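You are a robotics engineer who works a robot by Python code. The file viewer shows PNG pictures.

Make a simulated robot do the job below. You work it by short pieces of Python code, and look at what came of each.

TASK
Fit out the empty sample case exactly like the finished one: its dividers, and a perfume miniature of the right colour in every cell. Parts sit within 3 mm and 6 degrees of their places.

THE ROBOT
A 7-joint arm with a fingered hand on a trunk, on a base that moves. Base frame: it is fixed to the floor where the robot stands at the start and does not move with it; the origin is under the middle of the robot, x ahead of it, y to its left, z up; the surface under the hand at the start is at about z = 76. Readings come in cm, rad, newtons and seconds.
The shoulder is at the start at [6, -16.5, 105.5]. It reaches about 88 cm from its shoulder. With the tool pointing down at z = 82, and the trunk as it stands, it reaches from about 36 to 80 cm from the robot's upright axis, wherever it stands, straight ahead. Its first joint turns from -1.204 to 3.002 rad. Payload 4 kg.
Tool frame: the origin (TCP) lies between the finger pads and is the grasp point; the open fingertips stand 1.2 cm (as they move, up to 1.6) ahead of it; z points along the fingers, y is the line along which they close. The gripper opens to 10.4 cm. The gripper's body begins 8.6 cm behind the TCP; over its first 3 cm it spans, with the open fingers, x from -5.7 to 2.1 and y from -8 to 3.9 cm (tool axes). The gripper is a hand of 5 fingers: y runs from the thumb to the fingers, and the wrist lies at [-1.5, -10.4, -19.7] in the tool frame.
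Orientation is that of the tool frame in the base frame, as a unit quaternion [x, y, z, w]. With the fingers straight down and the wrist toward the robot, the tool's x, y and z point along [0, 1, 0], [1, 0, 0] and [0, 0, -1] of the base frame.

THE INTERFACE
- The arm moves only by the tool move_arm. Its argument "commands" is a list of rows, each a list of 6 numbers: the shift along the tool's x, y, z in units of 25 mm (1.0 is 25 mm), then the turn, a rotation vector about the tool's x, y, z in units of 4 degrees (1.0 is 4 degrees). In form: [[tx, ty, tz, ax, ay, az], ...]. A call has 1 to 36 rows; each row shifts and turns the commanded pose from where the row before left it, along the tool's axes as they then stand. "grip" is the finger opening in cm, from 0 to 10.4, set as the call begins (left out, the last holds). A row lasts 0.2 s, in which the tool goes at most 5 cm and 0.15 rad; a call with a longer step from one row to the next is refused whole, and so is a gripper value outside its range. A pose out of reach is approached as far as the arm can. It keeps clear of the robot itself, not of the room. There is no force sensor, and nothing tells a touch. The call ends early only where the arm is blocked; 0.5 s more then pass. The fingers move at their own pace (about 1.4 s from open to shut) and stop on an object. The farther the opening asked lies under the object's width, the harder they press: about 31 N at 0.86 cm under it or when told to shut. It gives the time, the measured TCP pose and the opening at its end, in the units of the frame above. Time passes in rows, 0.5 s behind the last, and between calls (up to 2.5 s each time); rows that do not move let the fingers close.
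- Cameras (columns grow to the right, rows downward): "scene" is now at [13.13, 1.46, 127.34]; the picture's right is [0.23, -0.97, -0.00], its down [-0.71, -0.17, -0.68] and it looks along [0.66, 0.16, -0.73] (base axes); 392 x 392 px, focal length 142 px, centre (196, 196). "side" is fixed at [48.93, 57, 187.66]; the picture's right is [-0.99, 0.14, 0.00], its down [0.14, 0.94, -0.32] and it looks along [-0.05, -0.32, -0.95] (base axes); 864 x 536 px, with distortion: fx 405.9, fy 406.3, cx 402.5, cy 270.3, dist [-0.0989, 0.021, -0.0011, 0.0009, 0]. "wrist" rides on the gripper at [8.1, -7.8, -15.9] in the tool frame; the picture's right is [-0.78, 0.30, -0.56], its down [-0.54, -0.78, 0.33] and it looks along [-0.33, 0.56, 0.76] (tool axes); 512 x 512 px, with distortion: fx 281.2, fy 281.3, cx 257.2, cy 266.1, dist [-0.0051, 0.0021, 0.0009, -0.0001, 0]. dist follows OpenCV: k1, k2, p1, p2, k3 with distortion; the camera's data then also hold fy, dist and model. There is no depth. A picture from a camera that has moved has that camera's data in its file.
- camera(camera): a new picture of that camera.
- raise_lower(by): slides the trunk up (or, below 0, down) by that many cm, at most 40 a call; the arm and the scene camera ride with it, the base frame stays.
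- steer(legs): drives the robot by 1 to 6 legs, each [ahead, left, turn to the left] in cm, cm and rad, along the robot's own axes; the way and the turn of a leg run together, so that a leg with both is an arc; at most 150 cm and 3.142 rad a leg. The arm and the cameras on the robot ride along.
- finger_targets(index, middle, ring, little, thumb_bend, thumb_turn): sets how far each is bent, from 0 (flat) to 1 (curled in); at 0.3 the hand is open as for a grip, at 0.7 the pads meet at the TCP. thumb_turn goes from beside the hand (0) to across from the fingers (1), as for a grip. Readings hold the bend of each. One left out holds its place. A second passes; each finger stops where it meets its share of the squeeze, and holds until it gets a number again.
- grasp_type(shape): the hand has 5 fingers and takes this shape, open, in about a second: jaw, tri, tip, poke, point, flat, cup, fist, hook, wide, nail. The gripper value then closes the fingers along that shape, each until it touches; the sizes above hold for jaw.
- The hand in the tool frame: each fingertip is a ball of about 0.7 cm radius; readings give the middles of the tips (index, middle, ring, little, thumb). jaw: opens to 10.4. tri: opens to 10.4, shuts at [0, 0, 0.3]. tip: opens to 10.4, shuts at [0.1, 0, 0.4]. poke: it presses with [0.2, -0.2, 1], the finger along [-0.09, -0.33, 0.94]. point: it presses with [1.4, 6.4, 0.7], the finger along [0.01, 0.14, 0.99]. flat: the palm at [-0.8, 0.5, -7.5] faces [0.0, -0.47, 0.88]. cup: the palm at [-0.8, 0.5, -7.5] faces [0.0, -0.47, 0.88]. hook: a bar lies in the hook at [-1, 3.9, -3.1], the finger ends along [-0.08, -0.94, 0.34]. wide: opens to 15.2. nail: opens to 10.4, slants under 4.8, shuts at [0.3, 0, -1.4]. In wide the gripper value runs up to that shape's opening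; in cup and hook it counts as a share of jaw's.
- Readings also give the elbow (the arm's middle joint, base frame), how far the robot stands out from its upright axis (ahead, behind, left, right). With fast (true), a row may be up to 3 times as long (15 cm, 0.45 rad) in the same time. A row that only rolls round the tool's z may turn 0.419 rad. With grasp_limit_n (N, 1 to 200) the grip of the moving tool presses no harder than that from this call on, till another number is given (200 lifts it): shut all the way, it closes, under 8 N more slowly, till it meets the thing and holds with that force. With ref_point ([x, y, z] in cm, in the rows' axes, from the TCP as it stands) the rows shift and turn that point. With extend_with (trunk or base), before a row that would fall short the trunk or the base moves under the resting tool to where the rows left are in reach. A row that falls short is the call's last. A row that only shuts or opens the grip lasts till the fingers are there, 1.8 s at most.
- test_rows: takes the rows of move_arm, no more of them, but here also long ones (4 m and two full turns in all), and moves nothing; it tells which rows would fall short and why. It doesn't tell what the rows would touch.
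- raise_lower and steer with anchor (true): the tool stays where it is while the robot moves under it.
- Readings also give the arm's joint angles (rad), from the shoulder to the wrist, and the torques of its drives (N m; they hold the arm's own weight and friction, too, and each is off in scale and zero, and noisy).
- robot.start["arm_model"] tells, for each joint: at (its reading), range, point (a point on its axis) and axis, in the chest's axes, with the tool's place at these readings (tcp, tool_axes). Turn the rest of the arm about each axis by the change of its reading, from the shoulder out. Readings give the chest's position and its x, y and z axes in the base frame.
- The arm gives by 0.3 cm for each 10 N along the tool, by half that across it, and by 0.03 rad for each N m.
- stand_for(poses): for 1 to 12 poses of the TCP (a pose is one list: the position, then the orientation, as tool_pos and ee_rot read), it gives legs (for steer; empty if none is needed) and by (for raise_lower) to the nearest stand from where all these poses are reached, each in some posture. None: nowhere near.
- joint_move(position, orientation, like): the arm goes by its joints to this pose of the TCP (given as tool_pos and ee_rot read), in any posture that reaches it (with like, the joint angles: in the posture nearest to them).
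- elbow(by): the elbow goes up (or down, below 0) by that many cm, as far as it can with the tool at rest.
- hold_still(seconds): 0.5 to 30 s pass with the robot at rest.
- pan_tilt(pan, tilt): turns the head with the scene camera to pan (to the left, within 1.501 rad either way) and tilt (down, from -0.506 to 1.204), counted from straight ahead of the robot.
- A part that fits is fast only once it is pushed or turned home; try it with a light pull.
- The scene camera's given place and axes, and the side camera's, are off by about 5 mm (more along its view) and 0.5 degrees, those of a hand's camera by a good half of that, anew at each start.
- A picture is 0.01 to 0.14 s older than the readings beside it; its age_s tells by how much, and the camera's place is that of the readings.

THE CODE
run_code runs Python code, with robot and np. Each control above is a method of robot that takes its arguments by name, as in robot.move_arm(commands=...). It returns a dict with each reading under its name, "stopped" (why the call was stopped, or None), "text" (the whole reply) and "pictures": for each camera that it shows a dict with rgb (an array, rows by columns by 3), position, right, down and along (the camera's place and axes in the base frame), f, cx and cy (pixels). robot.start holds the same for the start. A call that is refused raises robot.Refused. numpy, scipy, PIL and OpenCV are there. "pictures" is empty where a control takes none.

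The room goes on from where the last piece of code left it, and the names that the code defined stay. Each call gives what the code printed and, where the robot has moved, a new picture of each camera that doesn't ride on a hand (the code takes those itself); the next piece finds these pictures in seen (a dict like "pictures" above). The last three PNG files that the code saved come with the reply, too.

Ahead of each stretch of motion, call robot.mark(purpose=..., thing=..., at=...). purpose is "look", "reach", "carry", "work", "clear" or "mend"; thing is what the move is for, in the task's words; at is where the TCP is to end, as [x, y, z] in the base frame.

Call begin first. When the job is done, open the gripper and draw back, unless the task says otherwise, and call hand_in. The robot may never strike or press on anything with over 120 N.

Request:
begin()

```text
The code runs in /workdir/runs/start0.
time_s: 0.0
tool_pos: [44.44, -27.44, 106.85]
ee_rot: [0.707, 0.707, 0.001, 0.0]
opening: 10.37
shape: jaw
bend: [0.3, 0.3, 0.3, 0.3, 0.3, 0.97]
fingertips: [[0.54, 5.82, 0.3], [-1.07, 5.98, 0.45], [-2.79, 5.9, -0.03], [-4.31, 5.68, -1.92], [0.02, -5.98, 0.16]]
joint angles: [0.086, 2.131, 0.309, 2.077, 1.861, -1.08, 0.675]
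joint torques: [6.01, 10.14, 5.35, -5.09, -0.43, 0.77, 0.0]
elbow: [6.11, -45.13, 124.33]
trunk travel left (down, up): [-55.0, 36.0]
robot x, y, heading: [-0.13, 0.34, 0.002]
stands out: [52.0, 24.0, 24.0, 53.5]
chest position: [0.16, -0.37, 105.52]
chest axes: [[1.0, 0.0, -0.0012], [0.0, 1.0, 0.0033], [0.0012, -0.0033, 1.0]]
head pan, tilt: [0.23, 0.822]
at 0 s; pictures: scene, side
```

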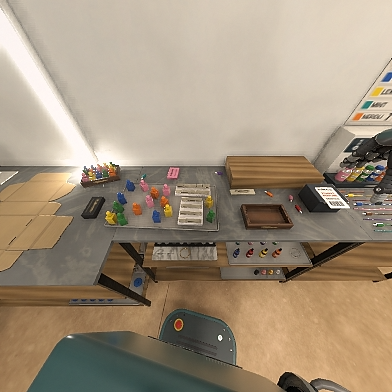

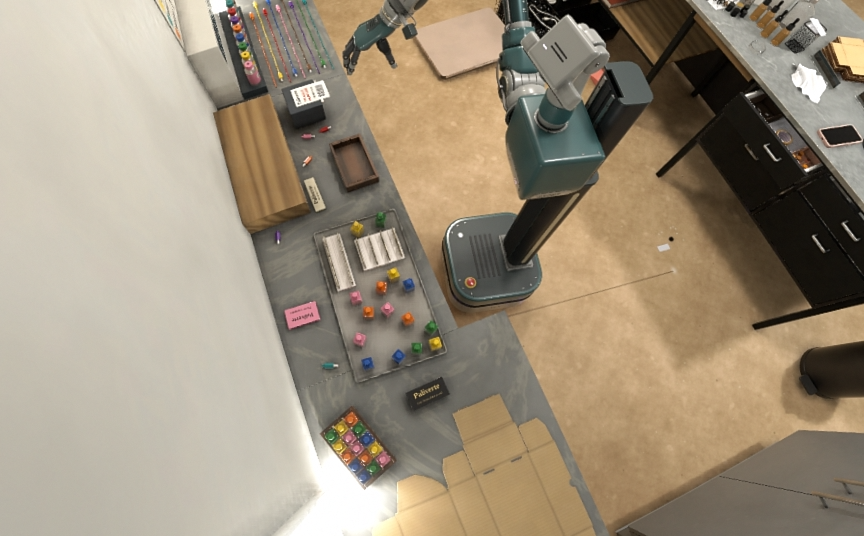

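```python
import cv2, json
from PIL import Image
print({k:(v if k not in('pictures','text') else None) for k,v in robot.start.items()})
P=robot.start['pictures']
for k,v in P.items():
    print(k,{a:b for a,b in v.items() if a!='rgb'})
def save(img,name,box=None,s=1):
    if box is not None:
        img=img[box[1]:box[3],box[0]:box[2]]
    if s!=1: img=cv2.resize(img,None,fx=s,fy=s,interpolation=cv2.INTER_CUBIC)
    Image.fromarray(img).save(name)
save(P['side']['rgb'],'a.png',(290,190,470,400),6)
save(P['side']['rgb'],'b.png',(305,395,415,505),9)
save(P['scene']['rgb'],'c.png',(70,140,330,250),5)
```

```text
{'stopped': None, 'text': None, 'time_s': 0.0, 'tool_pos': [44.44, -27.44, 106.85], 'ee_rot': [0.707, 0.707, 0.001, 0.0], 'opening': 10.37, 'shape': 'jaw', 'bend': [0.3, 0.3, 0.3, 0.3, 0.3, 0.97], 'fingertips': [[0.54, 5.82, 0.3], [-1.07, 5.98, 0.45], [-2.79, 5.9, -0.03], [-4.31, 5.68, -1.92], [0.02, -5.98, 0.16]], 'joint angles': [0.086, 2.131, 0.309, 2.077, 1.861, -1.08, 0.675], 'joint torques': [6.01, 10.14, 5.35, -5.09, -0.43, 0.77, 0.0], 'elbow': [6.11, -45.13, 124.33], 'trunk travel left (down, up)': [-55.0, 36.0], 'robot x, y, heading': [-0.13, 0.34, 0.002], 'stands out': [52.0, 24.0, 24.0, 53.5], 'chest position': [0.16, -0.37, 105.52], 'chest axes': [[1.0, 0.0, -0.0012], [0.0, 1.0, 0.0033], [0.0012, -0.0033, 1.0]], 'head pan, tilt': [0.23, 0.822], 'pictures': None, 'arm_model': {'at': [0.08482, 2.1314, 0.3084, 2.07729, 1.86052, -1.08071, 0.67562], 'range': [[-1.15192, 2.96706], [-0.40143, 2.56563], [-2.56563, 2.56563], [0.03491, 2.51327], [-2.86234, 2.86234], [-2.00713, 2.00713], [-3.00197, 3.00197]], 'point': [[5.88, -9.15, 0.03], [5.88, -16.15, 0.05], [5.41, -24.77, 5.48], [6.18, -44.56, 18.83], [15.53, -40.23, 20.47], [33.65, -28.22, 21.27], [36.97, -28.24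, 16.88]], 'axis': [[0.0, -1.0, 0.0033], [-0.9963, -0.0003, -0.086], [-0.0457, -0.8452, 0.5325], [-0.3718, 0.5091, 0.7762], [0.833, 0.5521, 0.0369], [0.4989, -0.7782, 0.3813], [0.6031, -0.0042, -0.7976]], 'slides': [False, False, False, False, False, False, False], 'tcp': [44.13, -26.82, 1.55], 'tool_axes': [[-0.0001, 1.0, -0.0053], [1.0, 0.0001, 0.0017], [0.0017, -0.0053, -1.0]]}}
scene {'position': array([ 13.13,   1.46, 127.34]), 'right': array([ 0.2291, -0.9734, -0.0035]), 'down': array([-0.7142, -0.1657, -0.68  ]), 'along': array([ 0.6614,  0.1583, -0.7332]), 'f': 142.2, 'cx': 196.0, 'cy': 196.0, 'age_s': 0.042}
wrist {'position': array([ 36.45, -19.53, 122.75]), 'right': array([ 0.2959, -0.7766,  0.5561]), 'down': array([-0.7768, -0.5345, -0.3331]), 'along': array([ 0.5559, -0.3334, -0.7614]), 'f': 281.2, 'cx': 257.2, 'cy': 266.1, 'fy': 281.3, 'dist': array([-0.0051,  0.0021,  0.0009, -0.0001,  0.    ]), 'model': 'radial', 'age_s': 0.05}
side {'position': array([ 48.93,  57.  , 187.66]), 'right': array([-0.9896,  0.144 ,  0.    ]), 'down': array([ 0.1362,  0.936 , -0.3247]), 'along': array([-0.0467, -0.3213, -0.9458]), 'f': 405.9, 'cx': 402.5, 'cy': 270.3, 'fy': 406.3, 'dist': array([-0.0989,  0.021 , -0.0011,  0.0009,  0.    ]), 'model': 'radial', 'age_s': 0.044}
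at 0 s; pictures: a.png, b.png, c.png
```

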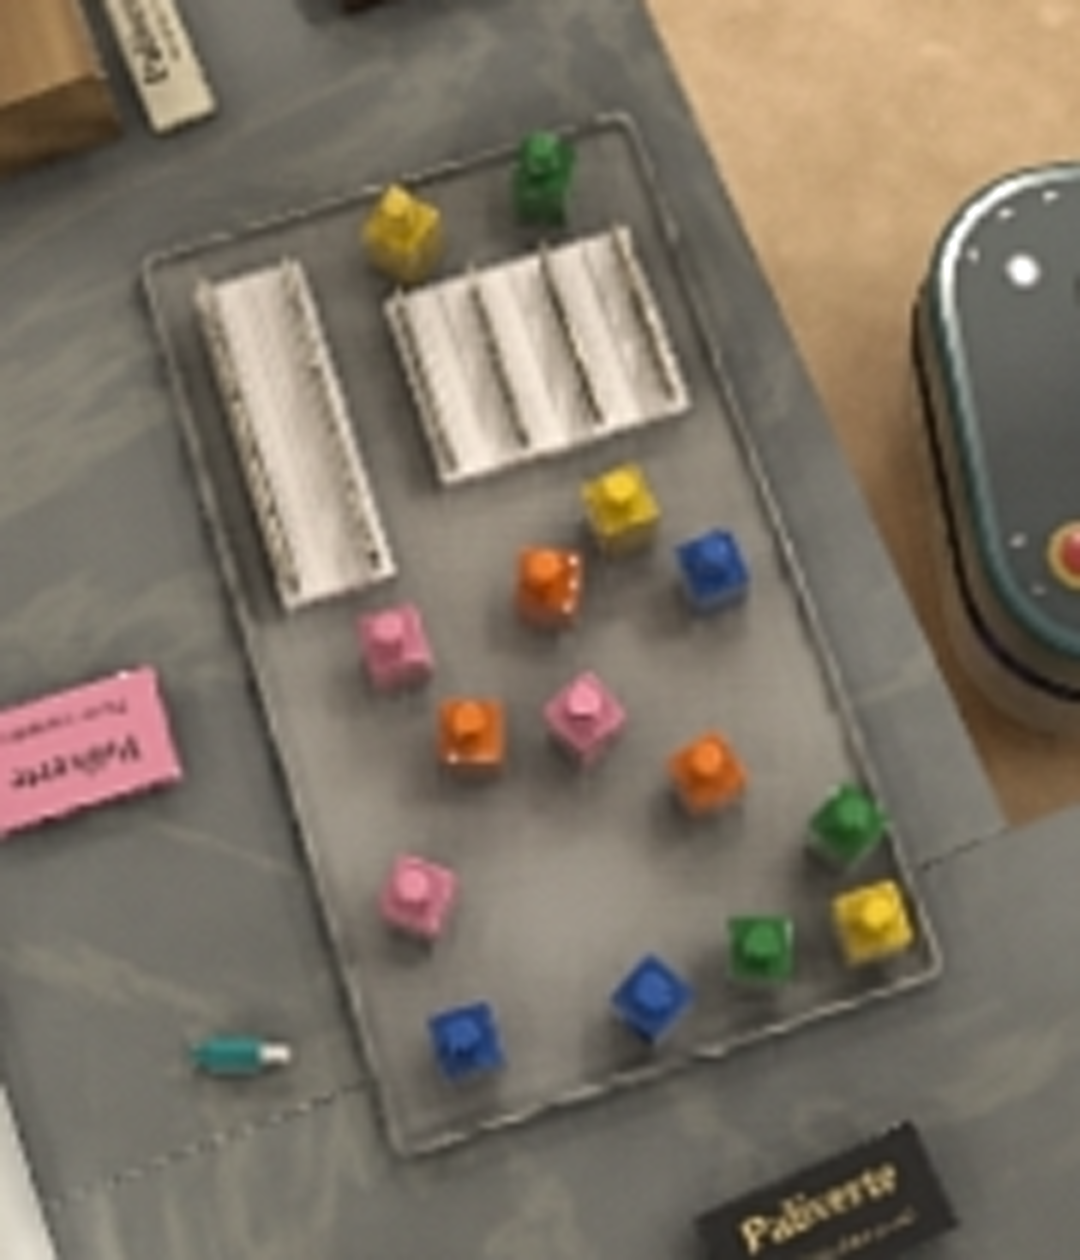

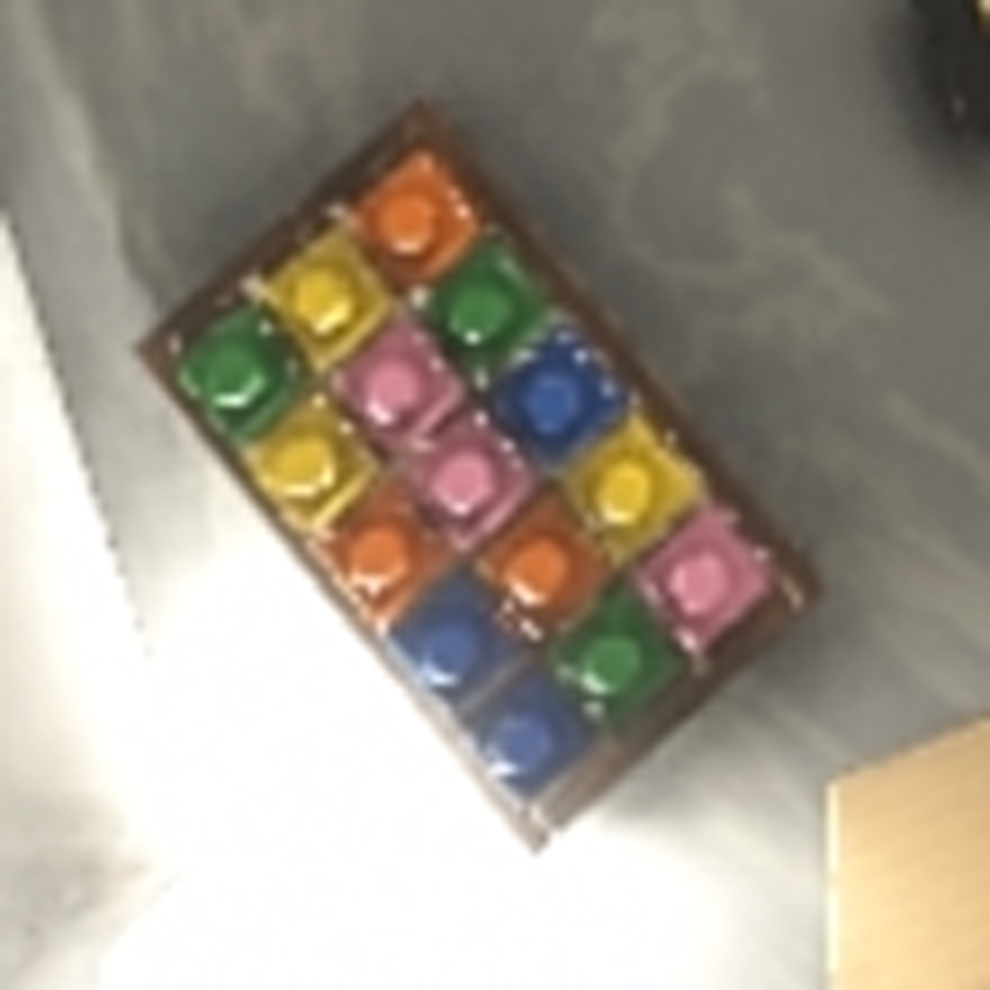

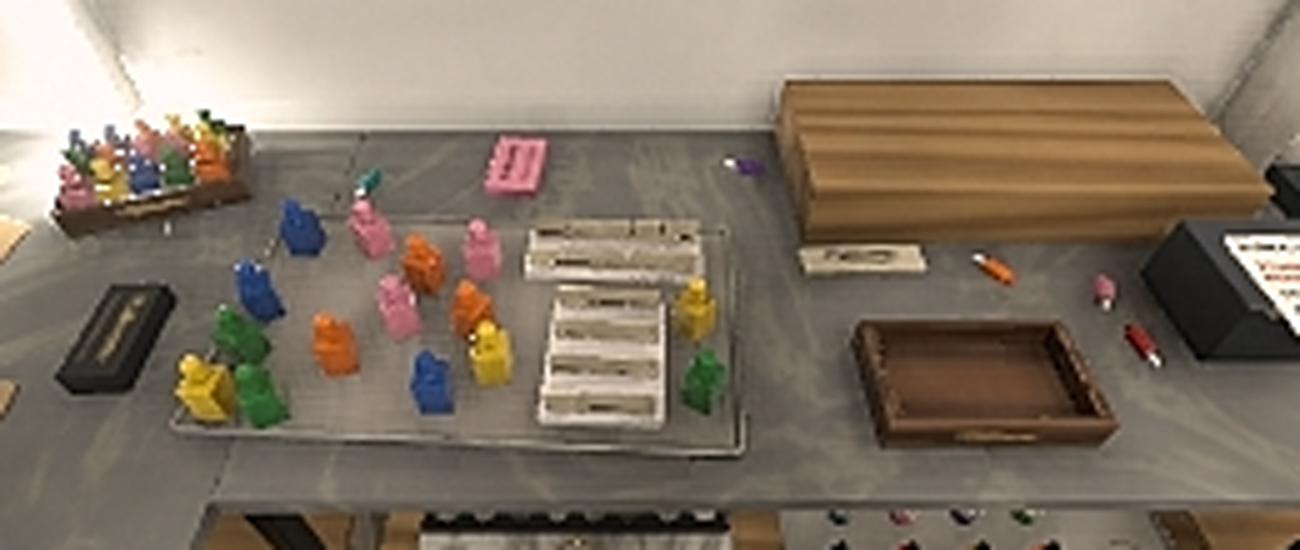

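```python
from scipy.spatial.transform import Rotation as Rot
def cam(name):
    r=robot.camera(camera=name)
    return r['pictures'][name]
def Kd(c):
    K=np.array([[c['f'],0,c['cx']],[0,c.get('fy',c['f']),c['cy']],[0,0,1.]])
    return K,np.array(c.get('dist',np.zeros(5)),float)
def ray(c,uv):
    K,d=Kd(c)
    p=cv2.undistortPoints(np.array(uv,float).reshape(-1,1,2),K,d).reshape(-1,2)
    D=p[:,:1]*np.array(c['right'])+p[:,1:]*np.array(c['down'])+np.array(c['along'])
    return D/np.linalg.norm(D,axis=1,keepdims=True)
def onz(c,uv,z):
    D=ray(c,uv); o=np.array(c['position'])
    return o+D*((z-o[2])/D[:,2])[:,None]
def proj(c,X):
    X=np.array(X,float).reshape(-1,3)-np.array(c['position'])
    R=np.array([c['right'],c['down'],c['along']])
    K,d=Kd(c)
    return cv2.projectPoints(X@R.T,np.zeros(3),np.zeros(3),K,d)[0].reshape(-1,2)
def tri(obs):
    A=np.zeros((3,3));b=np.zeros(3)
    for c,uv in obs:
        d=ray(c,uv)[0];M=np.eye(3)-np.outer(d,d);A+=M;b+=M@np.array(c['position'])
    X=np.linalg.solve(A,b)
    return X,[np.round(proj(c,X)[0]-np.array(uv),1) for c,uv in obs]
def avg(name,n=6):
    cs=[cam(name) for i in range(n)]
    c=dict(cs[-1]); c['rgb']=np.mean([x['rgb'].astype(float) for x in cs],0).round().astype(np.uint8)
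    return c
side0=avg('side');scene0=avg('scene');w0=cam('wrist')
print(robot.camera(camera='wrist')['text'])
save(w0['rgb'],'a.png',None,2)
save(side0['rgb'],'b.png',(280,110,400,230),8)
save(scene0['rgb'],'c.png',(160,170,310,240),9)
```

```text
taken
at 0 s; pictures: a.png, b.png, c.png
```

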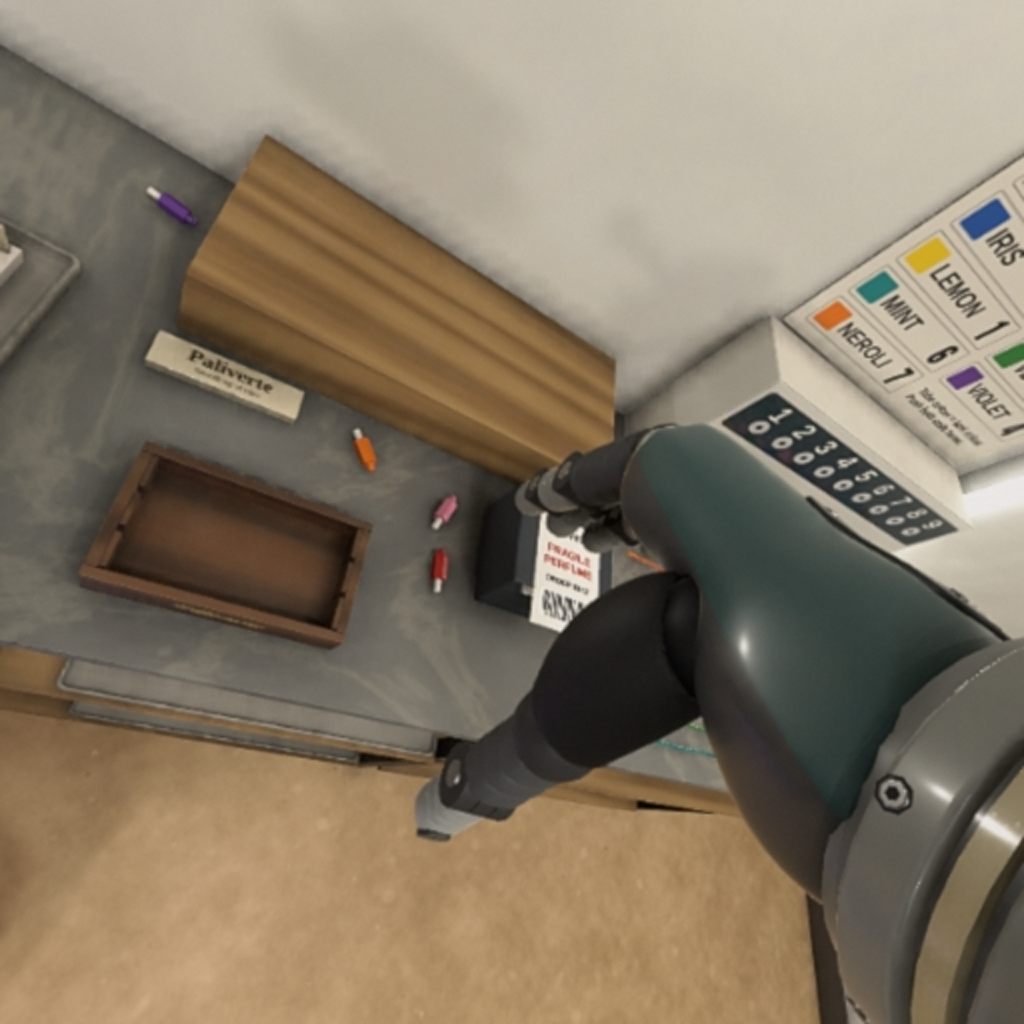

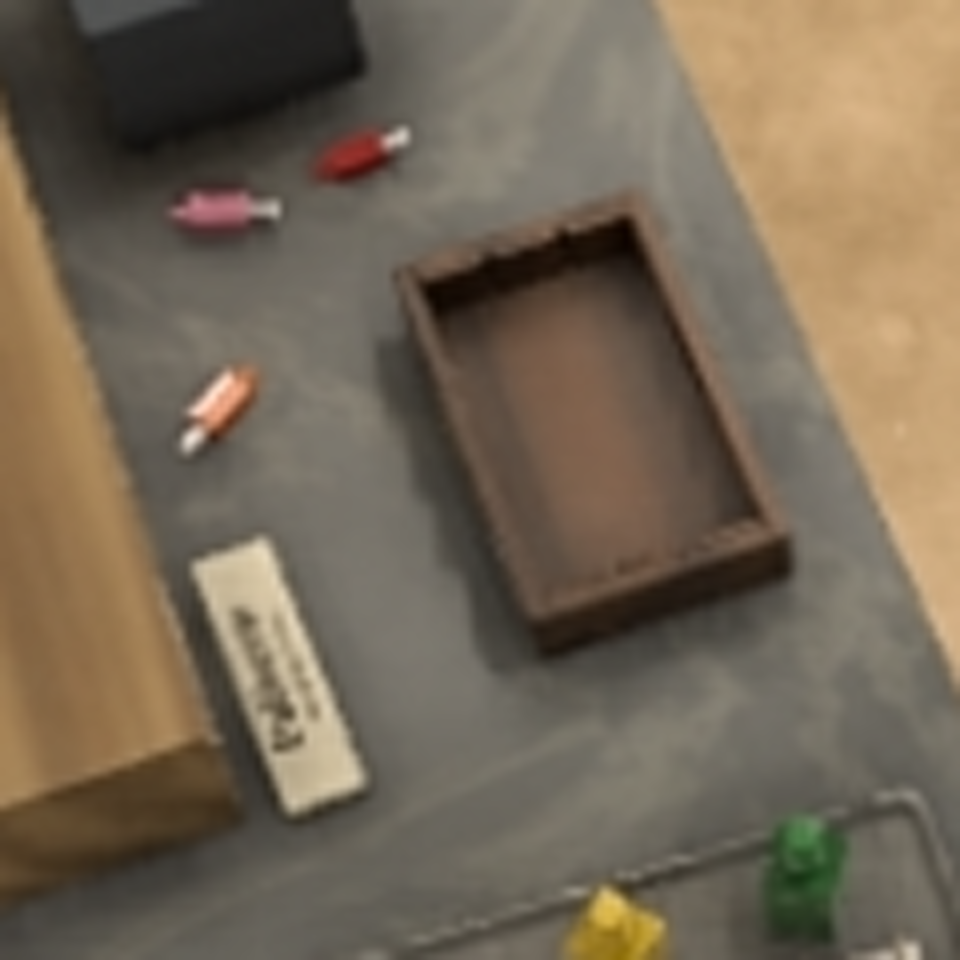

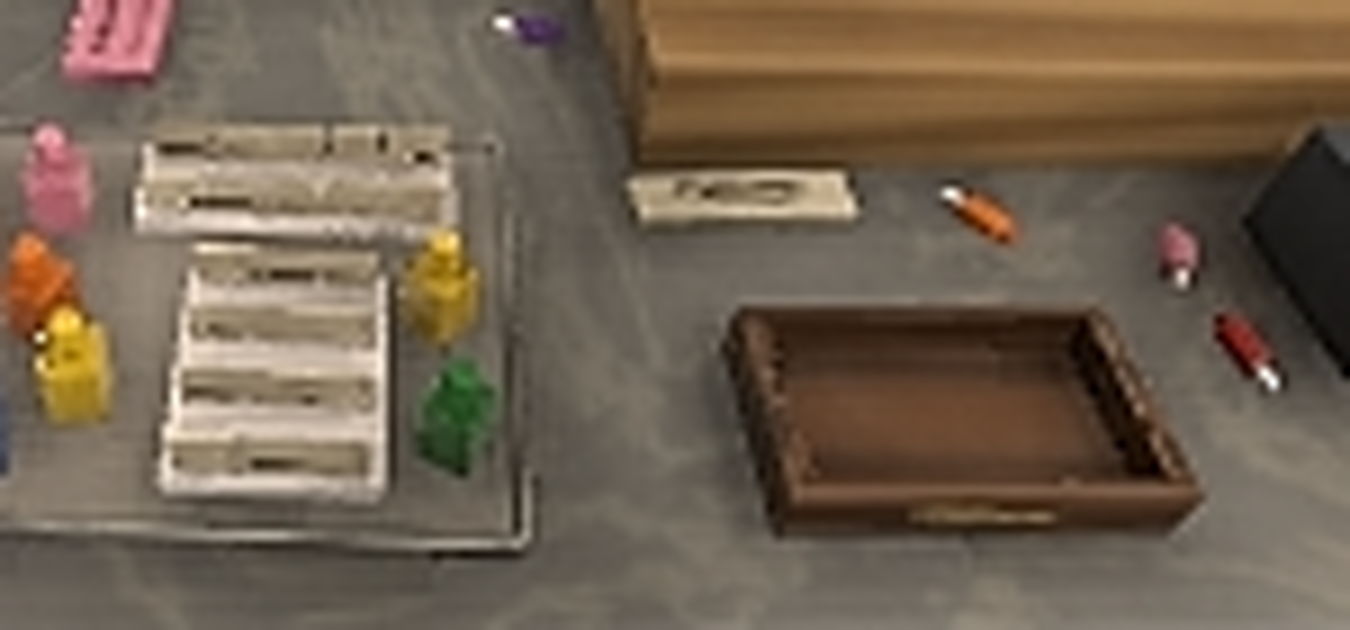

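```python
np.set_printoptions(precision=2,suppress=True,linewidth=160)
def unz(p,box,s): return (np.array(p,float)+0.5)/s-0.5+np.array(box[:2])
sb=(280,110);cb=(160,170)
cor={'FL':((792,533),(793,488),(80,575)),'FR':((640,190),(1203,488),(342,638)),'BR':((396,272),(1100,308),(372,524)),'BL':((533,618),(737,308),(146,443))}
for k,(a,b,c) in cor.items():
    print(k,tri([(side0,unz(a,sb,8)),(scene0,unz(b,cb,9)),(w0,unz(c,(0,0),2))]))
# purple vial, tray corner
print(tri([(side0,unz((620,118),(290,190),6)),(scene0,unz((528,540),cb,9))]))
print(tri([(side0,unz((147,263),(290,190),6)),(scene0,unz((495,148),cb,9)),(w0,unz((78,262),(0,0),2))]))
for p in [(620,118),(147,263),(405,1152),(938,970)]: print('tray',onz(side0,unz(p,(290,190),6),77))
for p in [(420,100),(137,348),(540,852),(822,590)]: print('fin',onz(side0,unz(p,(305,395),9),79))
for p in [(205,285),(290,258),(395,575),(285,610),(388,300),(625,228),(690,410),(445,485)]: print('rack',onz(side0,unz(p,(290,190),6),77.5))
save(w0['rgb'],'a.png',(30,205,200,335),7)
save(scene0['rgb'],'b.png',(75,155,130,195),20)
save(side0['rgb'],'c.png',(315,220,415,300),12)
```

```text
FL (array([ 46.37, -11.23,  79.31]), [array([ 0.3, -0.1]), array([0.2, 0.6]), array([ 0.7, -2.7])])
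FR (array([ 50.5 , -28.11,  79.42]), [array([ 0.3, -0.3]), array([-0.5,  0.1]), array([ 1. , -0.4])])
BR (array([ 60.64, -25.85,  79.  ]), [array([0.3, 0. ]), array([-0.2,  0.1]), array([ 0.9, -0.5])])
BL (array([56.52, -8.82, 79.14]), [array([0.8, 0.5]), array([0.4, 0.2]), array([ 1.2, -1.7])])
(array([43.39, -0.57, 76.41]), [array([0.4, 0.5]), array([ 0.4, -0.3])])
(array([67.86,  4.26, 76.75]), [array([0.6, 0.9]), array([0.7, 0.1]), array([-0.2, -1.5])])
tray [[43.53 -0.45 77.  ]]
tray [[67.98  4.07 77.  ]]
tray [[59.92 48.59 77.  ]]
tray [[35.16 44.05 77.  ]]
fin [[61.92 54.58 79.  ]]
fin [[70.62 60.26 79.  ]]
fin [[60.97 74.89 79.  ]]
fin [[52.4  69.23 79.  ]]
rack [[65.11  5.92 77.5 ]]
rack [[60.8   5.09 77.5 ]]
rack [[57.37 22.14 77.5 ]]
rack [[62.71 23.11 77.5 ]]
rack [[56.21  8.05 77.5 ]]
rack [[44.14  5.9  77.5 ]]
rack [[42.35 15.91 77.5 ]]
rack [[54.51 18.01 77.5 ]]
at 0 s; pictures: a.png, b.png, c.png
```

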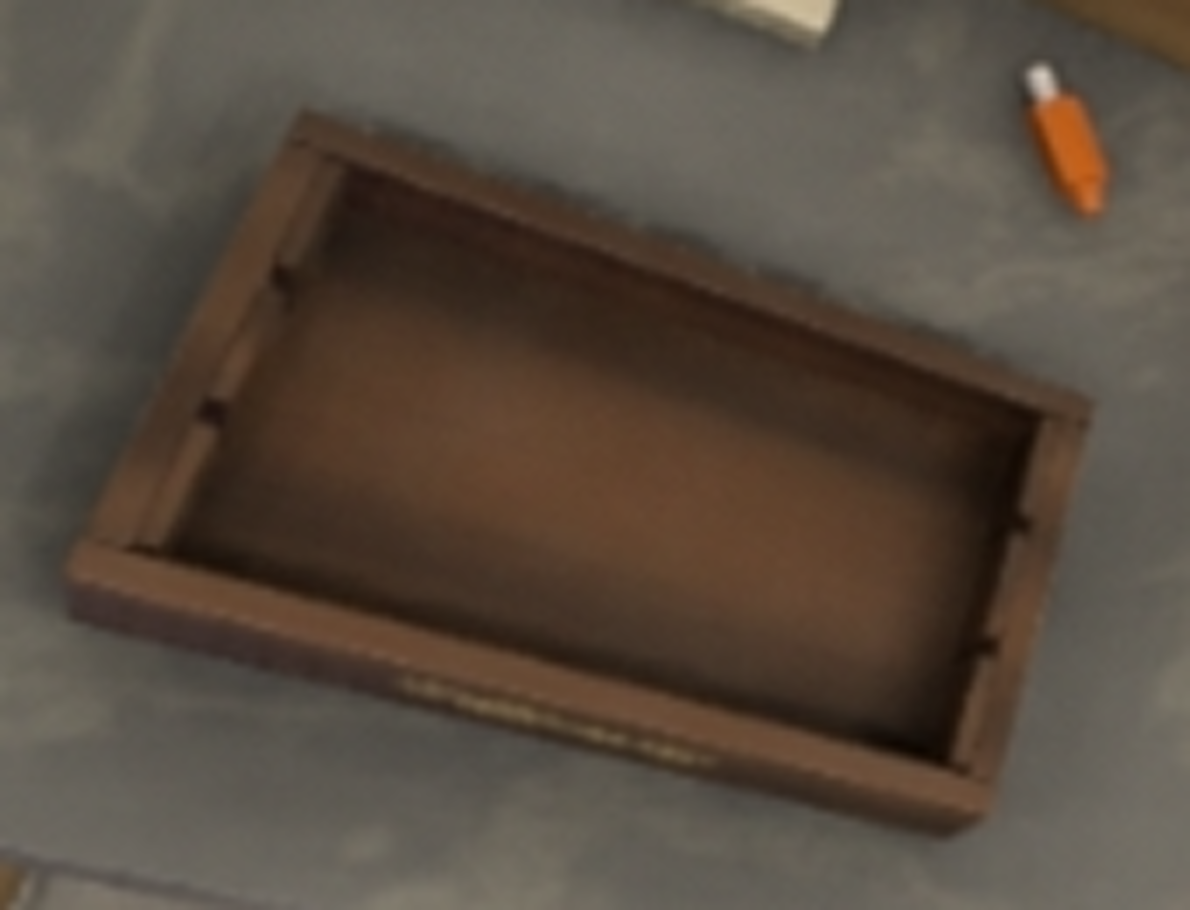

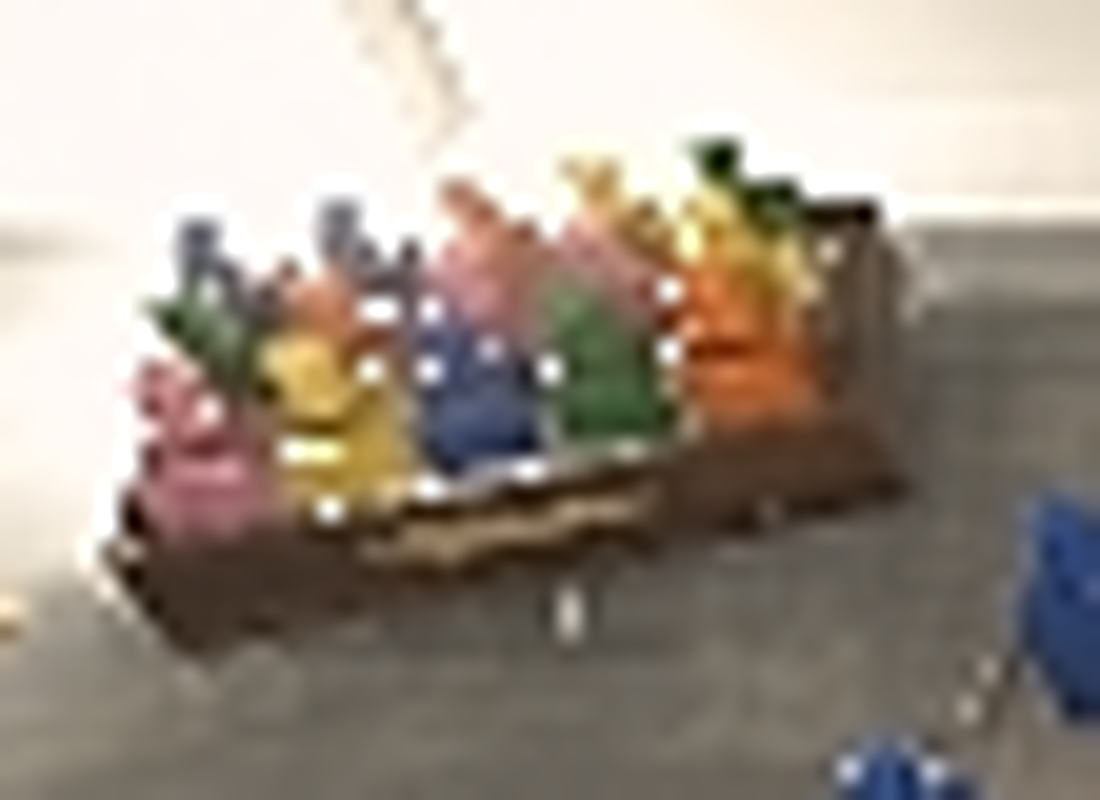

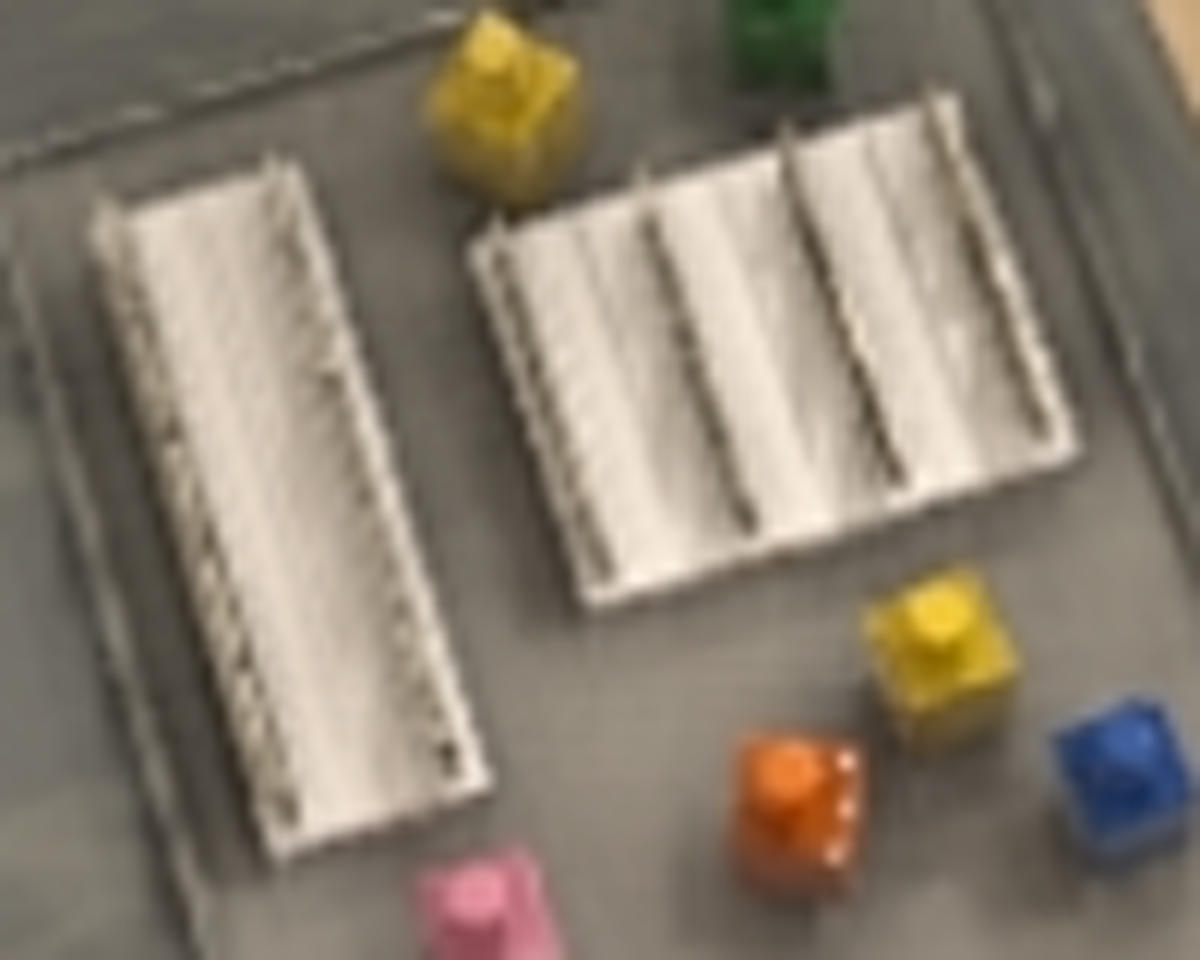

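```python
mins={'Y1':((397,203),(699,286)),'G1':((545,148),(709,356)),'Y2':((622,487),(487,331)),'B1':((714,550),(424,358)),'O1':((543,566),(464,288)),
'P1':((388,630),(478,228)),'O2':((465,718),(413,240)),'P2':((583,698),(387,282)),'O3':((707,756),(324,320)),'G2':((851,815),(243,370)),
'P3':((410,882),(360,207)),'Y3':((876,909),(188,362)),'G3':((762,939),(223,312)),'B2':((652,990),(243,268)),'B3':((462,1037),(288,207))}
M0={}
for k,(a,b) in mins.items():
    X,e=tri([(side0,unz(a,(290,190),6)),(scene0,unz(b,(70,140),5))]);M0[k]=X
    print(k,X,e)
for p in [(503,312),(455,328),(608,535),(393,180)]: print('table',onz(side0,p,76))
for p in [(215,112),(270,96),(307,203),(248,228)]: print('woodbox',onz(side0,p,83))
print(tri([(side0,(248,228)),(scene0,unz((785,82),(70,140),5)),(w0,(133,68))]))
print(tri([(side0,(306,203)),(scene0,unz((812,192),(70,140),5)),(w0,(94,135))]))
def Rz(deg): return Rot.from_euler('z',deg,degrees=True).as_matrix()
R0=np.array([[0,1,0],[1,0,0],[0,0,-1.]])
def Rt(yaw): return Rz(yaw)@R0
def pose(p,yaw): return list(map(float,p))+list(map(float,Rot.from_matrix(Rt(yaw)).as_quat()))
print(robot.stand_for(poses=[pose((53.5,-18.5,80),13.5),pose((53.5,-12,80),103.5),pose((55,-25,80),103.5),pose((62,14,80),10.5),pose((44,11,80),10.5),pose((57,42,82),60),pose((39,42,82),60)]))
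print(robot.stand_for(poses=[pose((53.5,-18.5,80),13.5),pose((53.5,-12,80),103.5),pose((55,-25,80),103.5),pose((62,14,80),10.5),pose((44,11,80),10.5)]))
```

```text
Y1 [54.86  5.35 82.19] [array([0.4, 0.5]), array([ 0.3, -0.2])]
G1 [47.54  3.4  82.2 ] [array([0.2, 0.2]), array([ 0.2, -0.1])]
Y2 [46.04 21.22 82.35] [array([0.9, 0.7]), array([ 0.7, -0.4])]
B1 [42.27 24.91 82.57] [array([1.2, 0.8]), array([ 0.9, -0.6])]
O1 [49.98 24.64 82.61] [array([1.4, 1.1]), array([ 1. , -0.6])]
P1 [57.36 26.46 82.43] [array([0.9, 0.8]), array([ 0.6, -0.4])]
O2 [54.23 31.22 82.93] [array([1.6, 1.2]), array([ 1. , -0.6])]
P2 [48.91 31.08 82.98] [array([1.7, 1.2]), array([ 1.2, -0.7])]
O3 [43.92 34.33 82.81] [array([1.5, 0.9]), array([ 1.1, -0.6])]
G2 [38.03 37.82 82.78] [array([1.8, 0.8]), array([ 1.3, -0.8])]
P3 [57.4  38.11 82.85] [array([1.8, 1.3]), array([ 1.1, -0.6])]
Y3 [37.61 42.1  83.11] [array([2.1, 0.9]), array([ 1.5, -0.9])]
G3 [42.7  42.64 83.04] [array([1.9, 0.9]), array([ 1.3, -0.7])]
B2 [47.66 44.13 82.91] [array([1.9, 1. ]), array([ 1.2, -0.7])]
B3 [55.97 44.95 82.7 ] [array([1.8, 1.1]), array([ 1.1, -0.6])]
table [[17.09 35.5  76.  ]]
table [[31.4  37.96 76.  ]]
table [[ 2.57 96.   76.  ]]
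table [[ 42.05 -11.22  76.  ]]
woodbox [[ 96.8  -41.66  83.  ]]
woodbox [[ 78.39 -45.04  83.  ]]
woodbox [[68.35 -3.07 83.  ]]
woodbox [[85.88  2.36 83.  ]]
(array([86.74,  1.22, 82.73]), [array([-2.7, -2.8]), array([-0.4,  1.2]), array([-3.5, -2.1])])
(array([68.81, -3.36, 82.6 ]), [array([-0.4, -0. ]), array([0.4, 0.4]), array([-1.2, -1.3])])
{'stopped': None, 'text': 'legs: [[7.5, 7.5, 0.0]]\nby: 0.0', 'legs': [[7.5, 7.5, 0.0]], 'by': 0.0, 'pictures': {}}
{'stopped': None, 'text': 'legs: [[7.5, 0.0, 0.0]]\nby: 0.0', 'legs': [[7.5, 0.0, 0.0]], 'by': 0.0, 'pictures': {}}
at 0 s; pictures: scene, side
```

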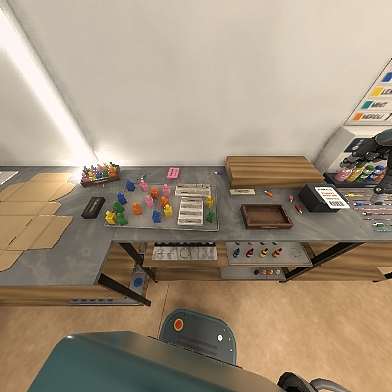

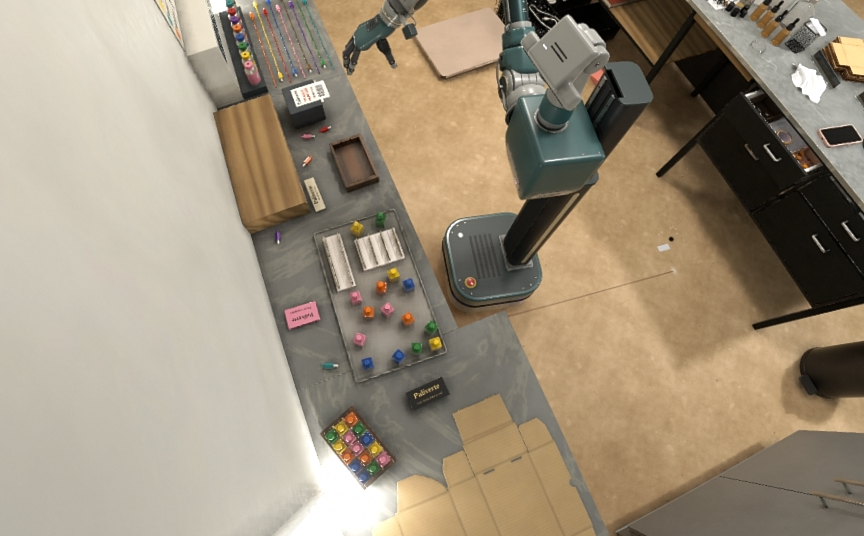

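```python
AM=robot.start['arm_model']
q0=np.array(AM['at']);QR=np.array(AM['range']);JP=np.array(AM['point']);JA=np.array(AM['axis']);JA/=np.linalg.norm(JA,axis=1,keepdims=True)
T0=np.array(AM['tcp']);TA=np.array(AM['tool_axes']).T
u,s,vt=np.linalg.svd(TA);TA=u@vt
def fk(q,full=False):
    R=np.eye(3);t=np.zeros(3);pts=[];axs=[]
    for i in range(7):
        pts.append(R@JP[i]+t);axs.append(R@JA[i])
        Ri=Rot.from_rotvec(JA[i]*(q[i]-q0[i])).as_matrix()
        t=t+R@(JP[i]-Ri@JP[i]);R=R@Ri
    if full: return R@T0+t,R@TA,np.array(pts),np.array(axs)
    return R@T0+t,R@TA
from scipy.optimize import least_squares
def ik(p,R,qi):
    mid=QR.mean(1);hw=(QR[:,1]-QR[:,0])/2
    def f(q):
        a,b=fk(q)
        return np.r_[a-p,20*Rot.from_matrix(b@R.T).as_rotvec(),0.05*((q-mid)/hw)**3]
    r=least_squares(f,np.clip(qi,QR[:,0]+1e-3,QR[:,1]-1e-3),bounds=(QR[:,0],QR[:,1]))
    return r.x,np.linalg.norm(r.fun[:6])
tests=[((53.5,-18.5,80),13.5),((52,-12,80),103.5),((55,-25,80),103.5),((64,14,80),10.5),((44,11,80),10.5),((56,45,82),60),((56,45,82),100),((57,38,82),30),((38,42,82),60),((53.5,-18.5,95),13.5),((53.5,-18.5,95),103.5)]
for (bx,by,h,dz) in [(0,0,0,0),(7.5,7.5,0,0),(7.5,7.5,12,0),(8,4,12,0),(8,7.5,12,8)]:
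    print('base',bx,by,h,dz)
    for p,yw in tests:
        pc=Rz(-h)@(np.array(p)-np.array([bx,by,105.5+dz]))
        q,e=ik(pc,Rz(-h)@Rt(yw),q0)
        print('  ',p,yw,q,round(e,2),fk(q,True)[2][3])
for p in [(443,240),(447,285),(470,305),(520,300),(541,270),(460,217),(490,213)]: print('base',onz(side0,p,25))
print('leg',onz(scene0,[(148,303),(152,282)],0), onz(scene0,[(100,278),(113,240)],76))
save(side0['rgb'],'a.png',(400,170,580,370),5)
save(scene0['rgb'],'b.png',(70,220,350,392),4)
```

```text
base 0 0 0 0
   (53.5, -18.5, 80) 13.5 [-0.92  2.29  0.53  2.01  1.   -0.53  1.23] 0.0 [ 25.32 -41.11  12.66]
   (52, -12, 80) 103.5 [-1.15  2.48  0.71  1.52  2.77 -0.94 -1.66] 0.0 [ 31.8  -35.85  10.03]
   (55, -25, 80) 103.5 [-1.15  2.41  0.57  1.24  2.86 -1.19 -1.93] 0.33 [ 30.25 -38.12   9.17]
   (64, 14, 80) 10.5 [-1.15  2.57  0.95  1.88  0.91 -0.51  1.58] 15.97 [ 33.19 -33.27  11.03]
   (44, 11, 80) 10.5 [-1.15  2.57  1.    2.26  0.85 -0.83  1.81] 9.23 [ 33.19 -33.22  11.13]
   (56, 45, 82) 60 [-1.15  2.57  1.11  2.05  0.74 -0.2   1.25] 35.99 [ 33.17 -33.13  11.32]
   (56, 45, 82) 100 [-1.15  2.57  1.1   2.02  2.2  -0.09 -0.7 ] 36.63 [ 33.17 -33.13  11.32]
   (57, 38, 82) 30 [-1.15  2.57  1.09  2.05  0.76 -0.37  1.59] 30.91 [ 33.17 -33.14  11.29]
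   (38, 42, 82) 60 [-1.15  2.57  1.02  2.25  2.86  0.17 -0.87] 31.12 [ 33.19 -33.2   11.16]
   (53.5, -18.5, 95) 13.5 [-0.65  2.2   0.7   1.99  1.57 -0.8   0.75] 0.0 [ 19.89 -42.77  16.03]
   (53.5, -18.5, 95) 103.5 [-1.03  2.33  0.97  1.37  2.61 -1.38 -1.48] 0.0 [ 27.53 -39.69  11.74]
base 7.5 7.5 0 0
   (53.5, -18.5, 80) 13.5 [-0.57  1.96  0.19  2.19  1.01 -0.55  0.96] 0.0 [ 14.61 -47.49  10.11]
   (52, -12, 80) 103.5 [-1.03  2.16  0.65  1.77  2.55 -0.97 -1.62] 0.0 [ 23.84 -43.66   9.01]
   (55, -25, 80) 103.5 [-1.06  2.1   0.59  1.41  2.62 -1.26 -1.92] 0.0 [ 22.39 -44.96   7.61]
   (64, 14, 80) 10.5 [-1.15  2.57  0.93  1.98  0.93 -0.67  1.59] 8.13 [ 33.2  -33.29  11.  ]
   (44, 11, 80) 10.5 [-1.15  2.57  0.97  2.48  0.8  -1.07  1.96] 4.29 [ 33.19 -33.24  11.08]
   (56, 45, 82) 60 [-1.15  2.57  1.09  2.13  0.82 -0.25  1.2 ] 27.84 [ 33.17 -33.14  11.3 ]
   (56, 45, 82) 100 [-1.15  2.57  1.09  2.09  2.06 -0.13 -0.54] 28.38 [ 33.17 -33.14  11.29]
   (57, 38, 82) 30 [-1.15  2.57  1.08  2.14  0.81 -0.45  1.57] 23.0 [ 33.17 -33.15  11.28]
   (38, 42, 82) 60 [-1.15  2.57  1.13  2.38  0.73 -0.36  1.39] 24.14 [ 33.16 -33.11  11.37]
   (53.5, -18.5, 95) 13.5 [-0.21  1.88  0.35  2.17  1.58 -0.94  0.55] 0.0 [  9.97 -48.29  10.54]
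   (53.5, -18.5, 95) 103.5 [-0.78  2.08  0.75  1.59  2.57 -1.42 -1.53] 0.0 [ 19.34 -45.19  11.67]
base 7.5 7.5 12 0
   (53.5, -18.5, 80) 13.5 [ 0.66  1.83 -1.01  2.27  1.04 -0.65  0.79] 0.0 [  2.37 -49.42   6.42]
   (52, -12, 80) 103.5 [-0.69  1.83  0.35  1.87  2.38 -1.03 -1.51] 0.0 [ 13.29 -48.81   6.26]
   (55, -25, 80) 103.5 [-0.62  1.74  0.28  1.51  2.41 -1.34 -1.81] 0.0 [ 11.13 -49.54   4.26]
   (64, 14, 80) 10.5 [-1.15  2.57  0.87  1.94  0.98 -0.88  1.67] 1.55 [ 33.2  -33.35  10.9 ]
   (44, 11, 80) 10.5 [-1.15  2.57  0.92  2.51  0.85 -1.29  2.12] 1.19 [ 33.2  -33.29  11.  ]
   (56, 45, 82) 60 [-1.15  2.57  1.04  2.02  0.92 -0.31  1.18] 20.37 [ 33.18 -33.19  11.19]
   (56, 45, 82) 100 [-1.15  2.57  1.03  1.96  2.03 -0.17 -0.44] 20.76 [ 33.18 -33.19  11.17]
   (57, 38, 82) 30 [-1.15  2.57  1.03  2.05  0.89 -0.56  1.58] 15.95 [ 33.18 -33.19  11.19]
   (38, 42, 82) 60 [-1.15  2.57  1.09  2.31  0.79 -0.44  1.44] 18.38 [ 33.17 -33.14  11.3 ]
   (53.5, -18.5, 95) 13.5 [ 0.99  1.85 -0.77  2.24  1.55 -1.08  0.49] 0.0 [ -0.18 -49.17   5.81]
   (53.5, -18.5, 95) 103.5 [-0.28  1.76  0.38  1.69  2.41 -1.53 -1.4 ] 0.0 [  9.66 -49.36   6.58]
base 8 4 12 0
   (53.5, -18.5, 80) 13.5 [ 0.56  1.77 -0.88  2.33  0.94 -0.75  0.93] 0.0 [  4.24 -49.78   5.17]
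   (52, -12, 80) 103.5 [-0.76  1.9   0.41  1.93  2.39 -0.93 -1.45] 0.0 [ 15.23 -48.07   7.39]
   (55, -25, 80) 103.5 [-0.62  1.76  0.29  1.61  2.4  -1.26 -1.73] 0.0 [ 11.39 -49.45   4.59]
   (64, 14, 80) 10.5 [-1.15  2.57  0.89  1.95  0.97 -0.85  1.69] 3.79 [ 33.2  -33.32  10.94]
   (44, 11, 80) 10.5 [-1.15  2.57  0.96  2.51  0.84 -1.24  2.12] 2.98 [ 33.19 -33.26  11.06]
   (56, 45, 82) 60 [-1.15  2.57  1.05  2.03  0.87 -0.29  1.23] 23.34 [ 33.18 -33.17  11.22]
   (56, 45, 82) 100 [-1.15  2.57  1.04  1.98  1.95 -0.15 -0.34] 23.66 [ 33.18 -33.18  11.2 ]
   (57, 38, 82) 30 [-1.15  2.57  1.05  2.05  0.87 -0.53  1.61] 18.77 [ 33.18 -33.18  11.21]
   (38, 42, 82) 60 [-1.15  2.57  1.11  2.3   0.77 -0.42  1.46] 21.37 [ 33.17 -33.13  11.32]
   (53.5, -18.5, 95) 13.5 [ 0.76  1.83 -0.53  2.31  1.51 -1.08  0.64] 0.0 [  1.73 -49.24   6.98]
   (53.5, -18.5, 95) 103.5 [-0.36  1.79  0.46  1.77  2.42 -1.45 -1.33] 0.0 [ 10.44 -49.12   7.26]
base 8 7.5 12 8
   (53.5, -18.5, 80) 13.5 [ 0.35  1.73 -0.96  2.2   0.63 -0.53  1.09] 0.0 [  5.66 -49.96   4.13]
   (52, -12, 80) 103.5 [ 0.35  1.31 -0.58  1.82  1.92 -1.24 -1.37] 0.0 [ 10.81 -48.76  -8.46]
   (55, -25, 80) 103.5 [ 0.29  1.37 -0.48  1.45  2.05 -1.43 -1.74] 0.0 [  9.81 -49.27  -6.83]
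   (64, 14, 80) 10.5 [-1.15  2.57  0.65  1.96  0.74 -0.67  1.9 ] 5.4 [ 33.16 -33.61  10.56]
   (44, 11, 80) 10.5 [-1.15  2.57  0.22  2.51  2.86  1.02 -0.41] 8.46 [ 32.93 -34.26  10.06]
   (56, 45, 82) 60 [-1.15  2.57  0.82  2.03  2.86  0.17 -0.86] 24.04 [ 33.19 -33.41  10.82]
   (56, 45, 82) 100 [-1.15  2.57  0.91  2.    1.98 -0.09 -0.44] 23.97 [ 33.2  -33.31  10.96]
   (57, 38, 82) 30 [-1.15  2.57  0.89  2.07  0.7  -0.48  1.75] 19.22 [ 33.2  -33.33  10.93]
   (38, 42, 82) 60 [-1.15  2.57  0.79  2.3   2.86  0.29 -0.84] 22.42 [ 33.19 -33.44  10.77]
   (53.5, -18.5, 95) 13.5 [ 0.96  1.87 -1.03  2.3   1.32 -0.85  0.59] 0.0 [ -0.49 -49.1    5.86]
   (53.5, -18.5, 95) 103.5 [-0.33  1.7   0.25  1.74  2.33 -1.39 -1.49] 0.0 [  9.26 -49.8    4.1 ]
base [[21.45 -9.5  25.  ]]
base [[23.39 10.87 25.  ]]
base [[15.5  20.74 25.  ]]
base [[-5.66 21.75 25.  ]]
base [[-17.82  10.17  25.  ]]
base [[ 11.97 -19.37  25.  ]]
base [[ -1.78 -19.43  25.  ]]
leg [[17.91 38.54  0.  ]
 [30.79 41.47 -0.  ]] [[17.47 34.37 76.  ]
 [29.85 38.28 76.  ]]
at 0 s; pictures: a.png, b.png
```

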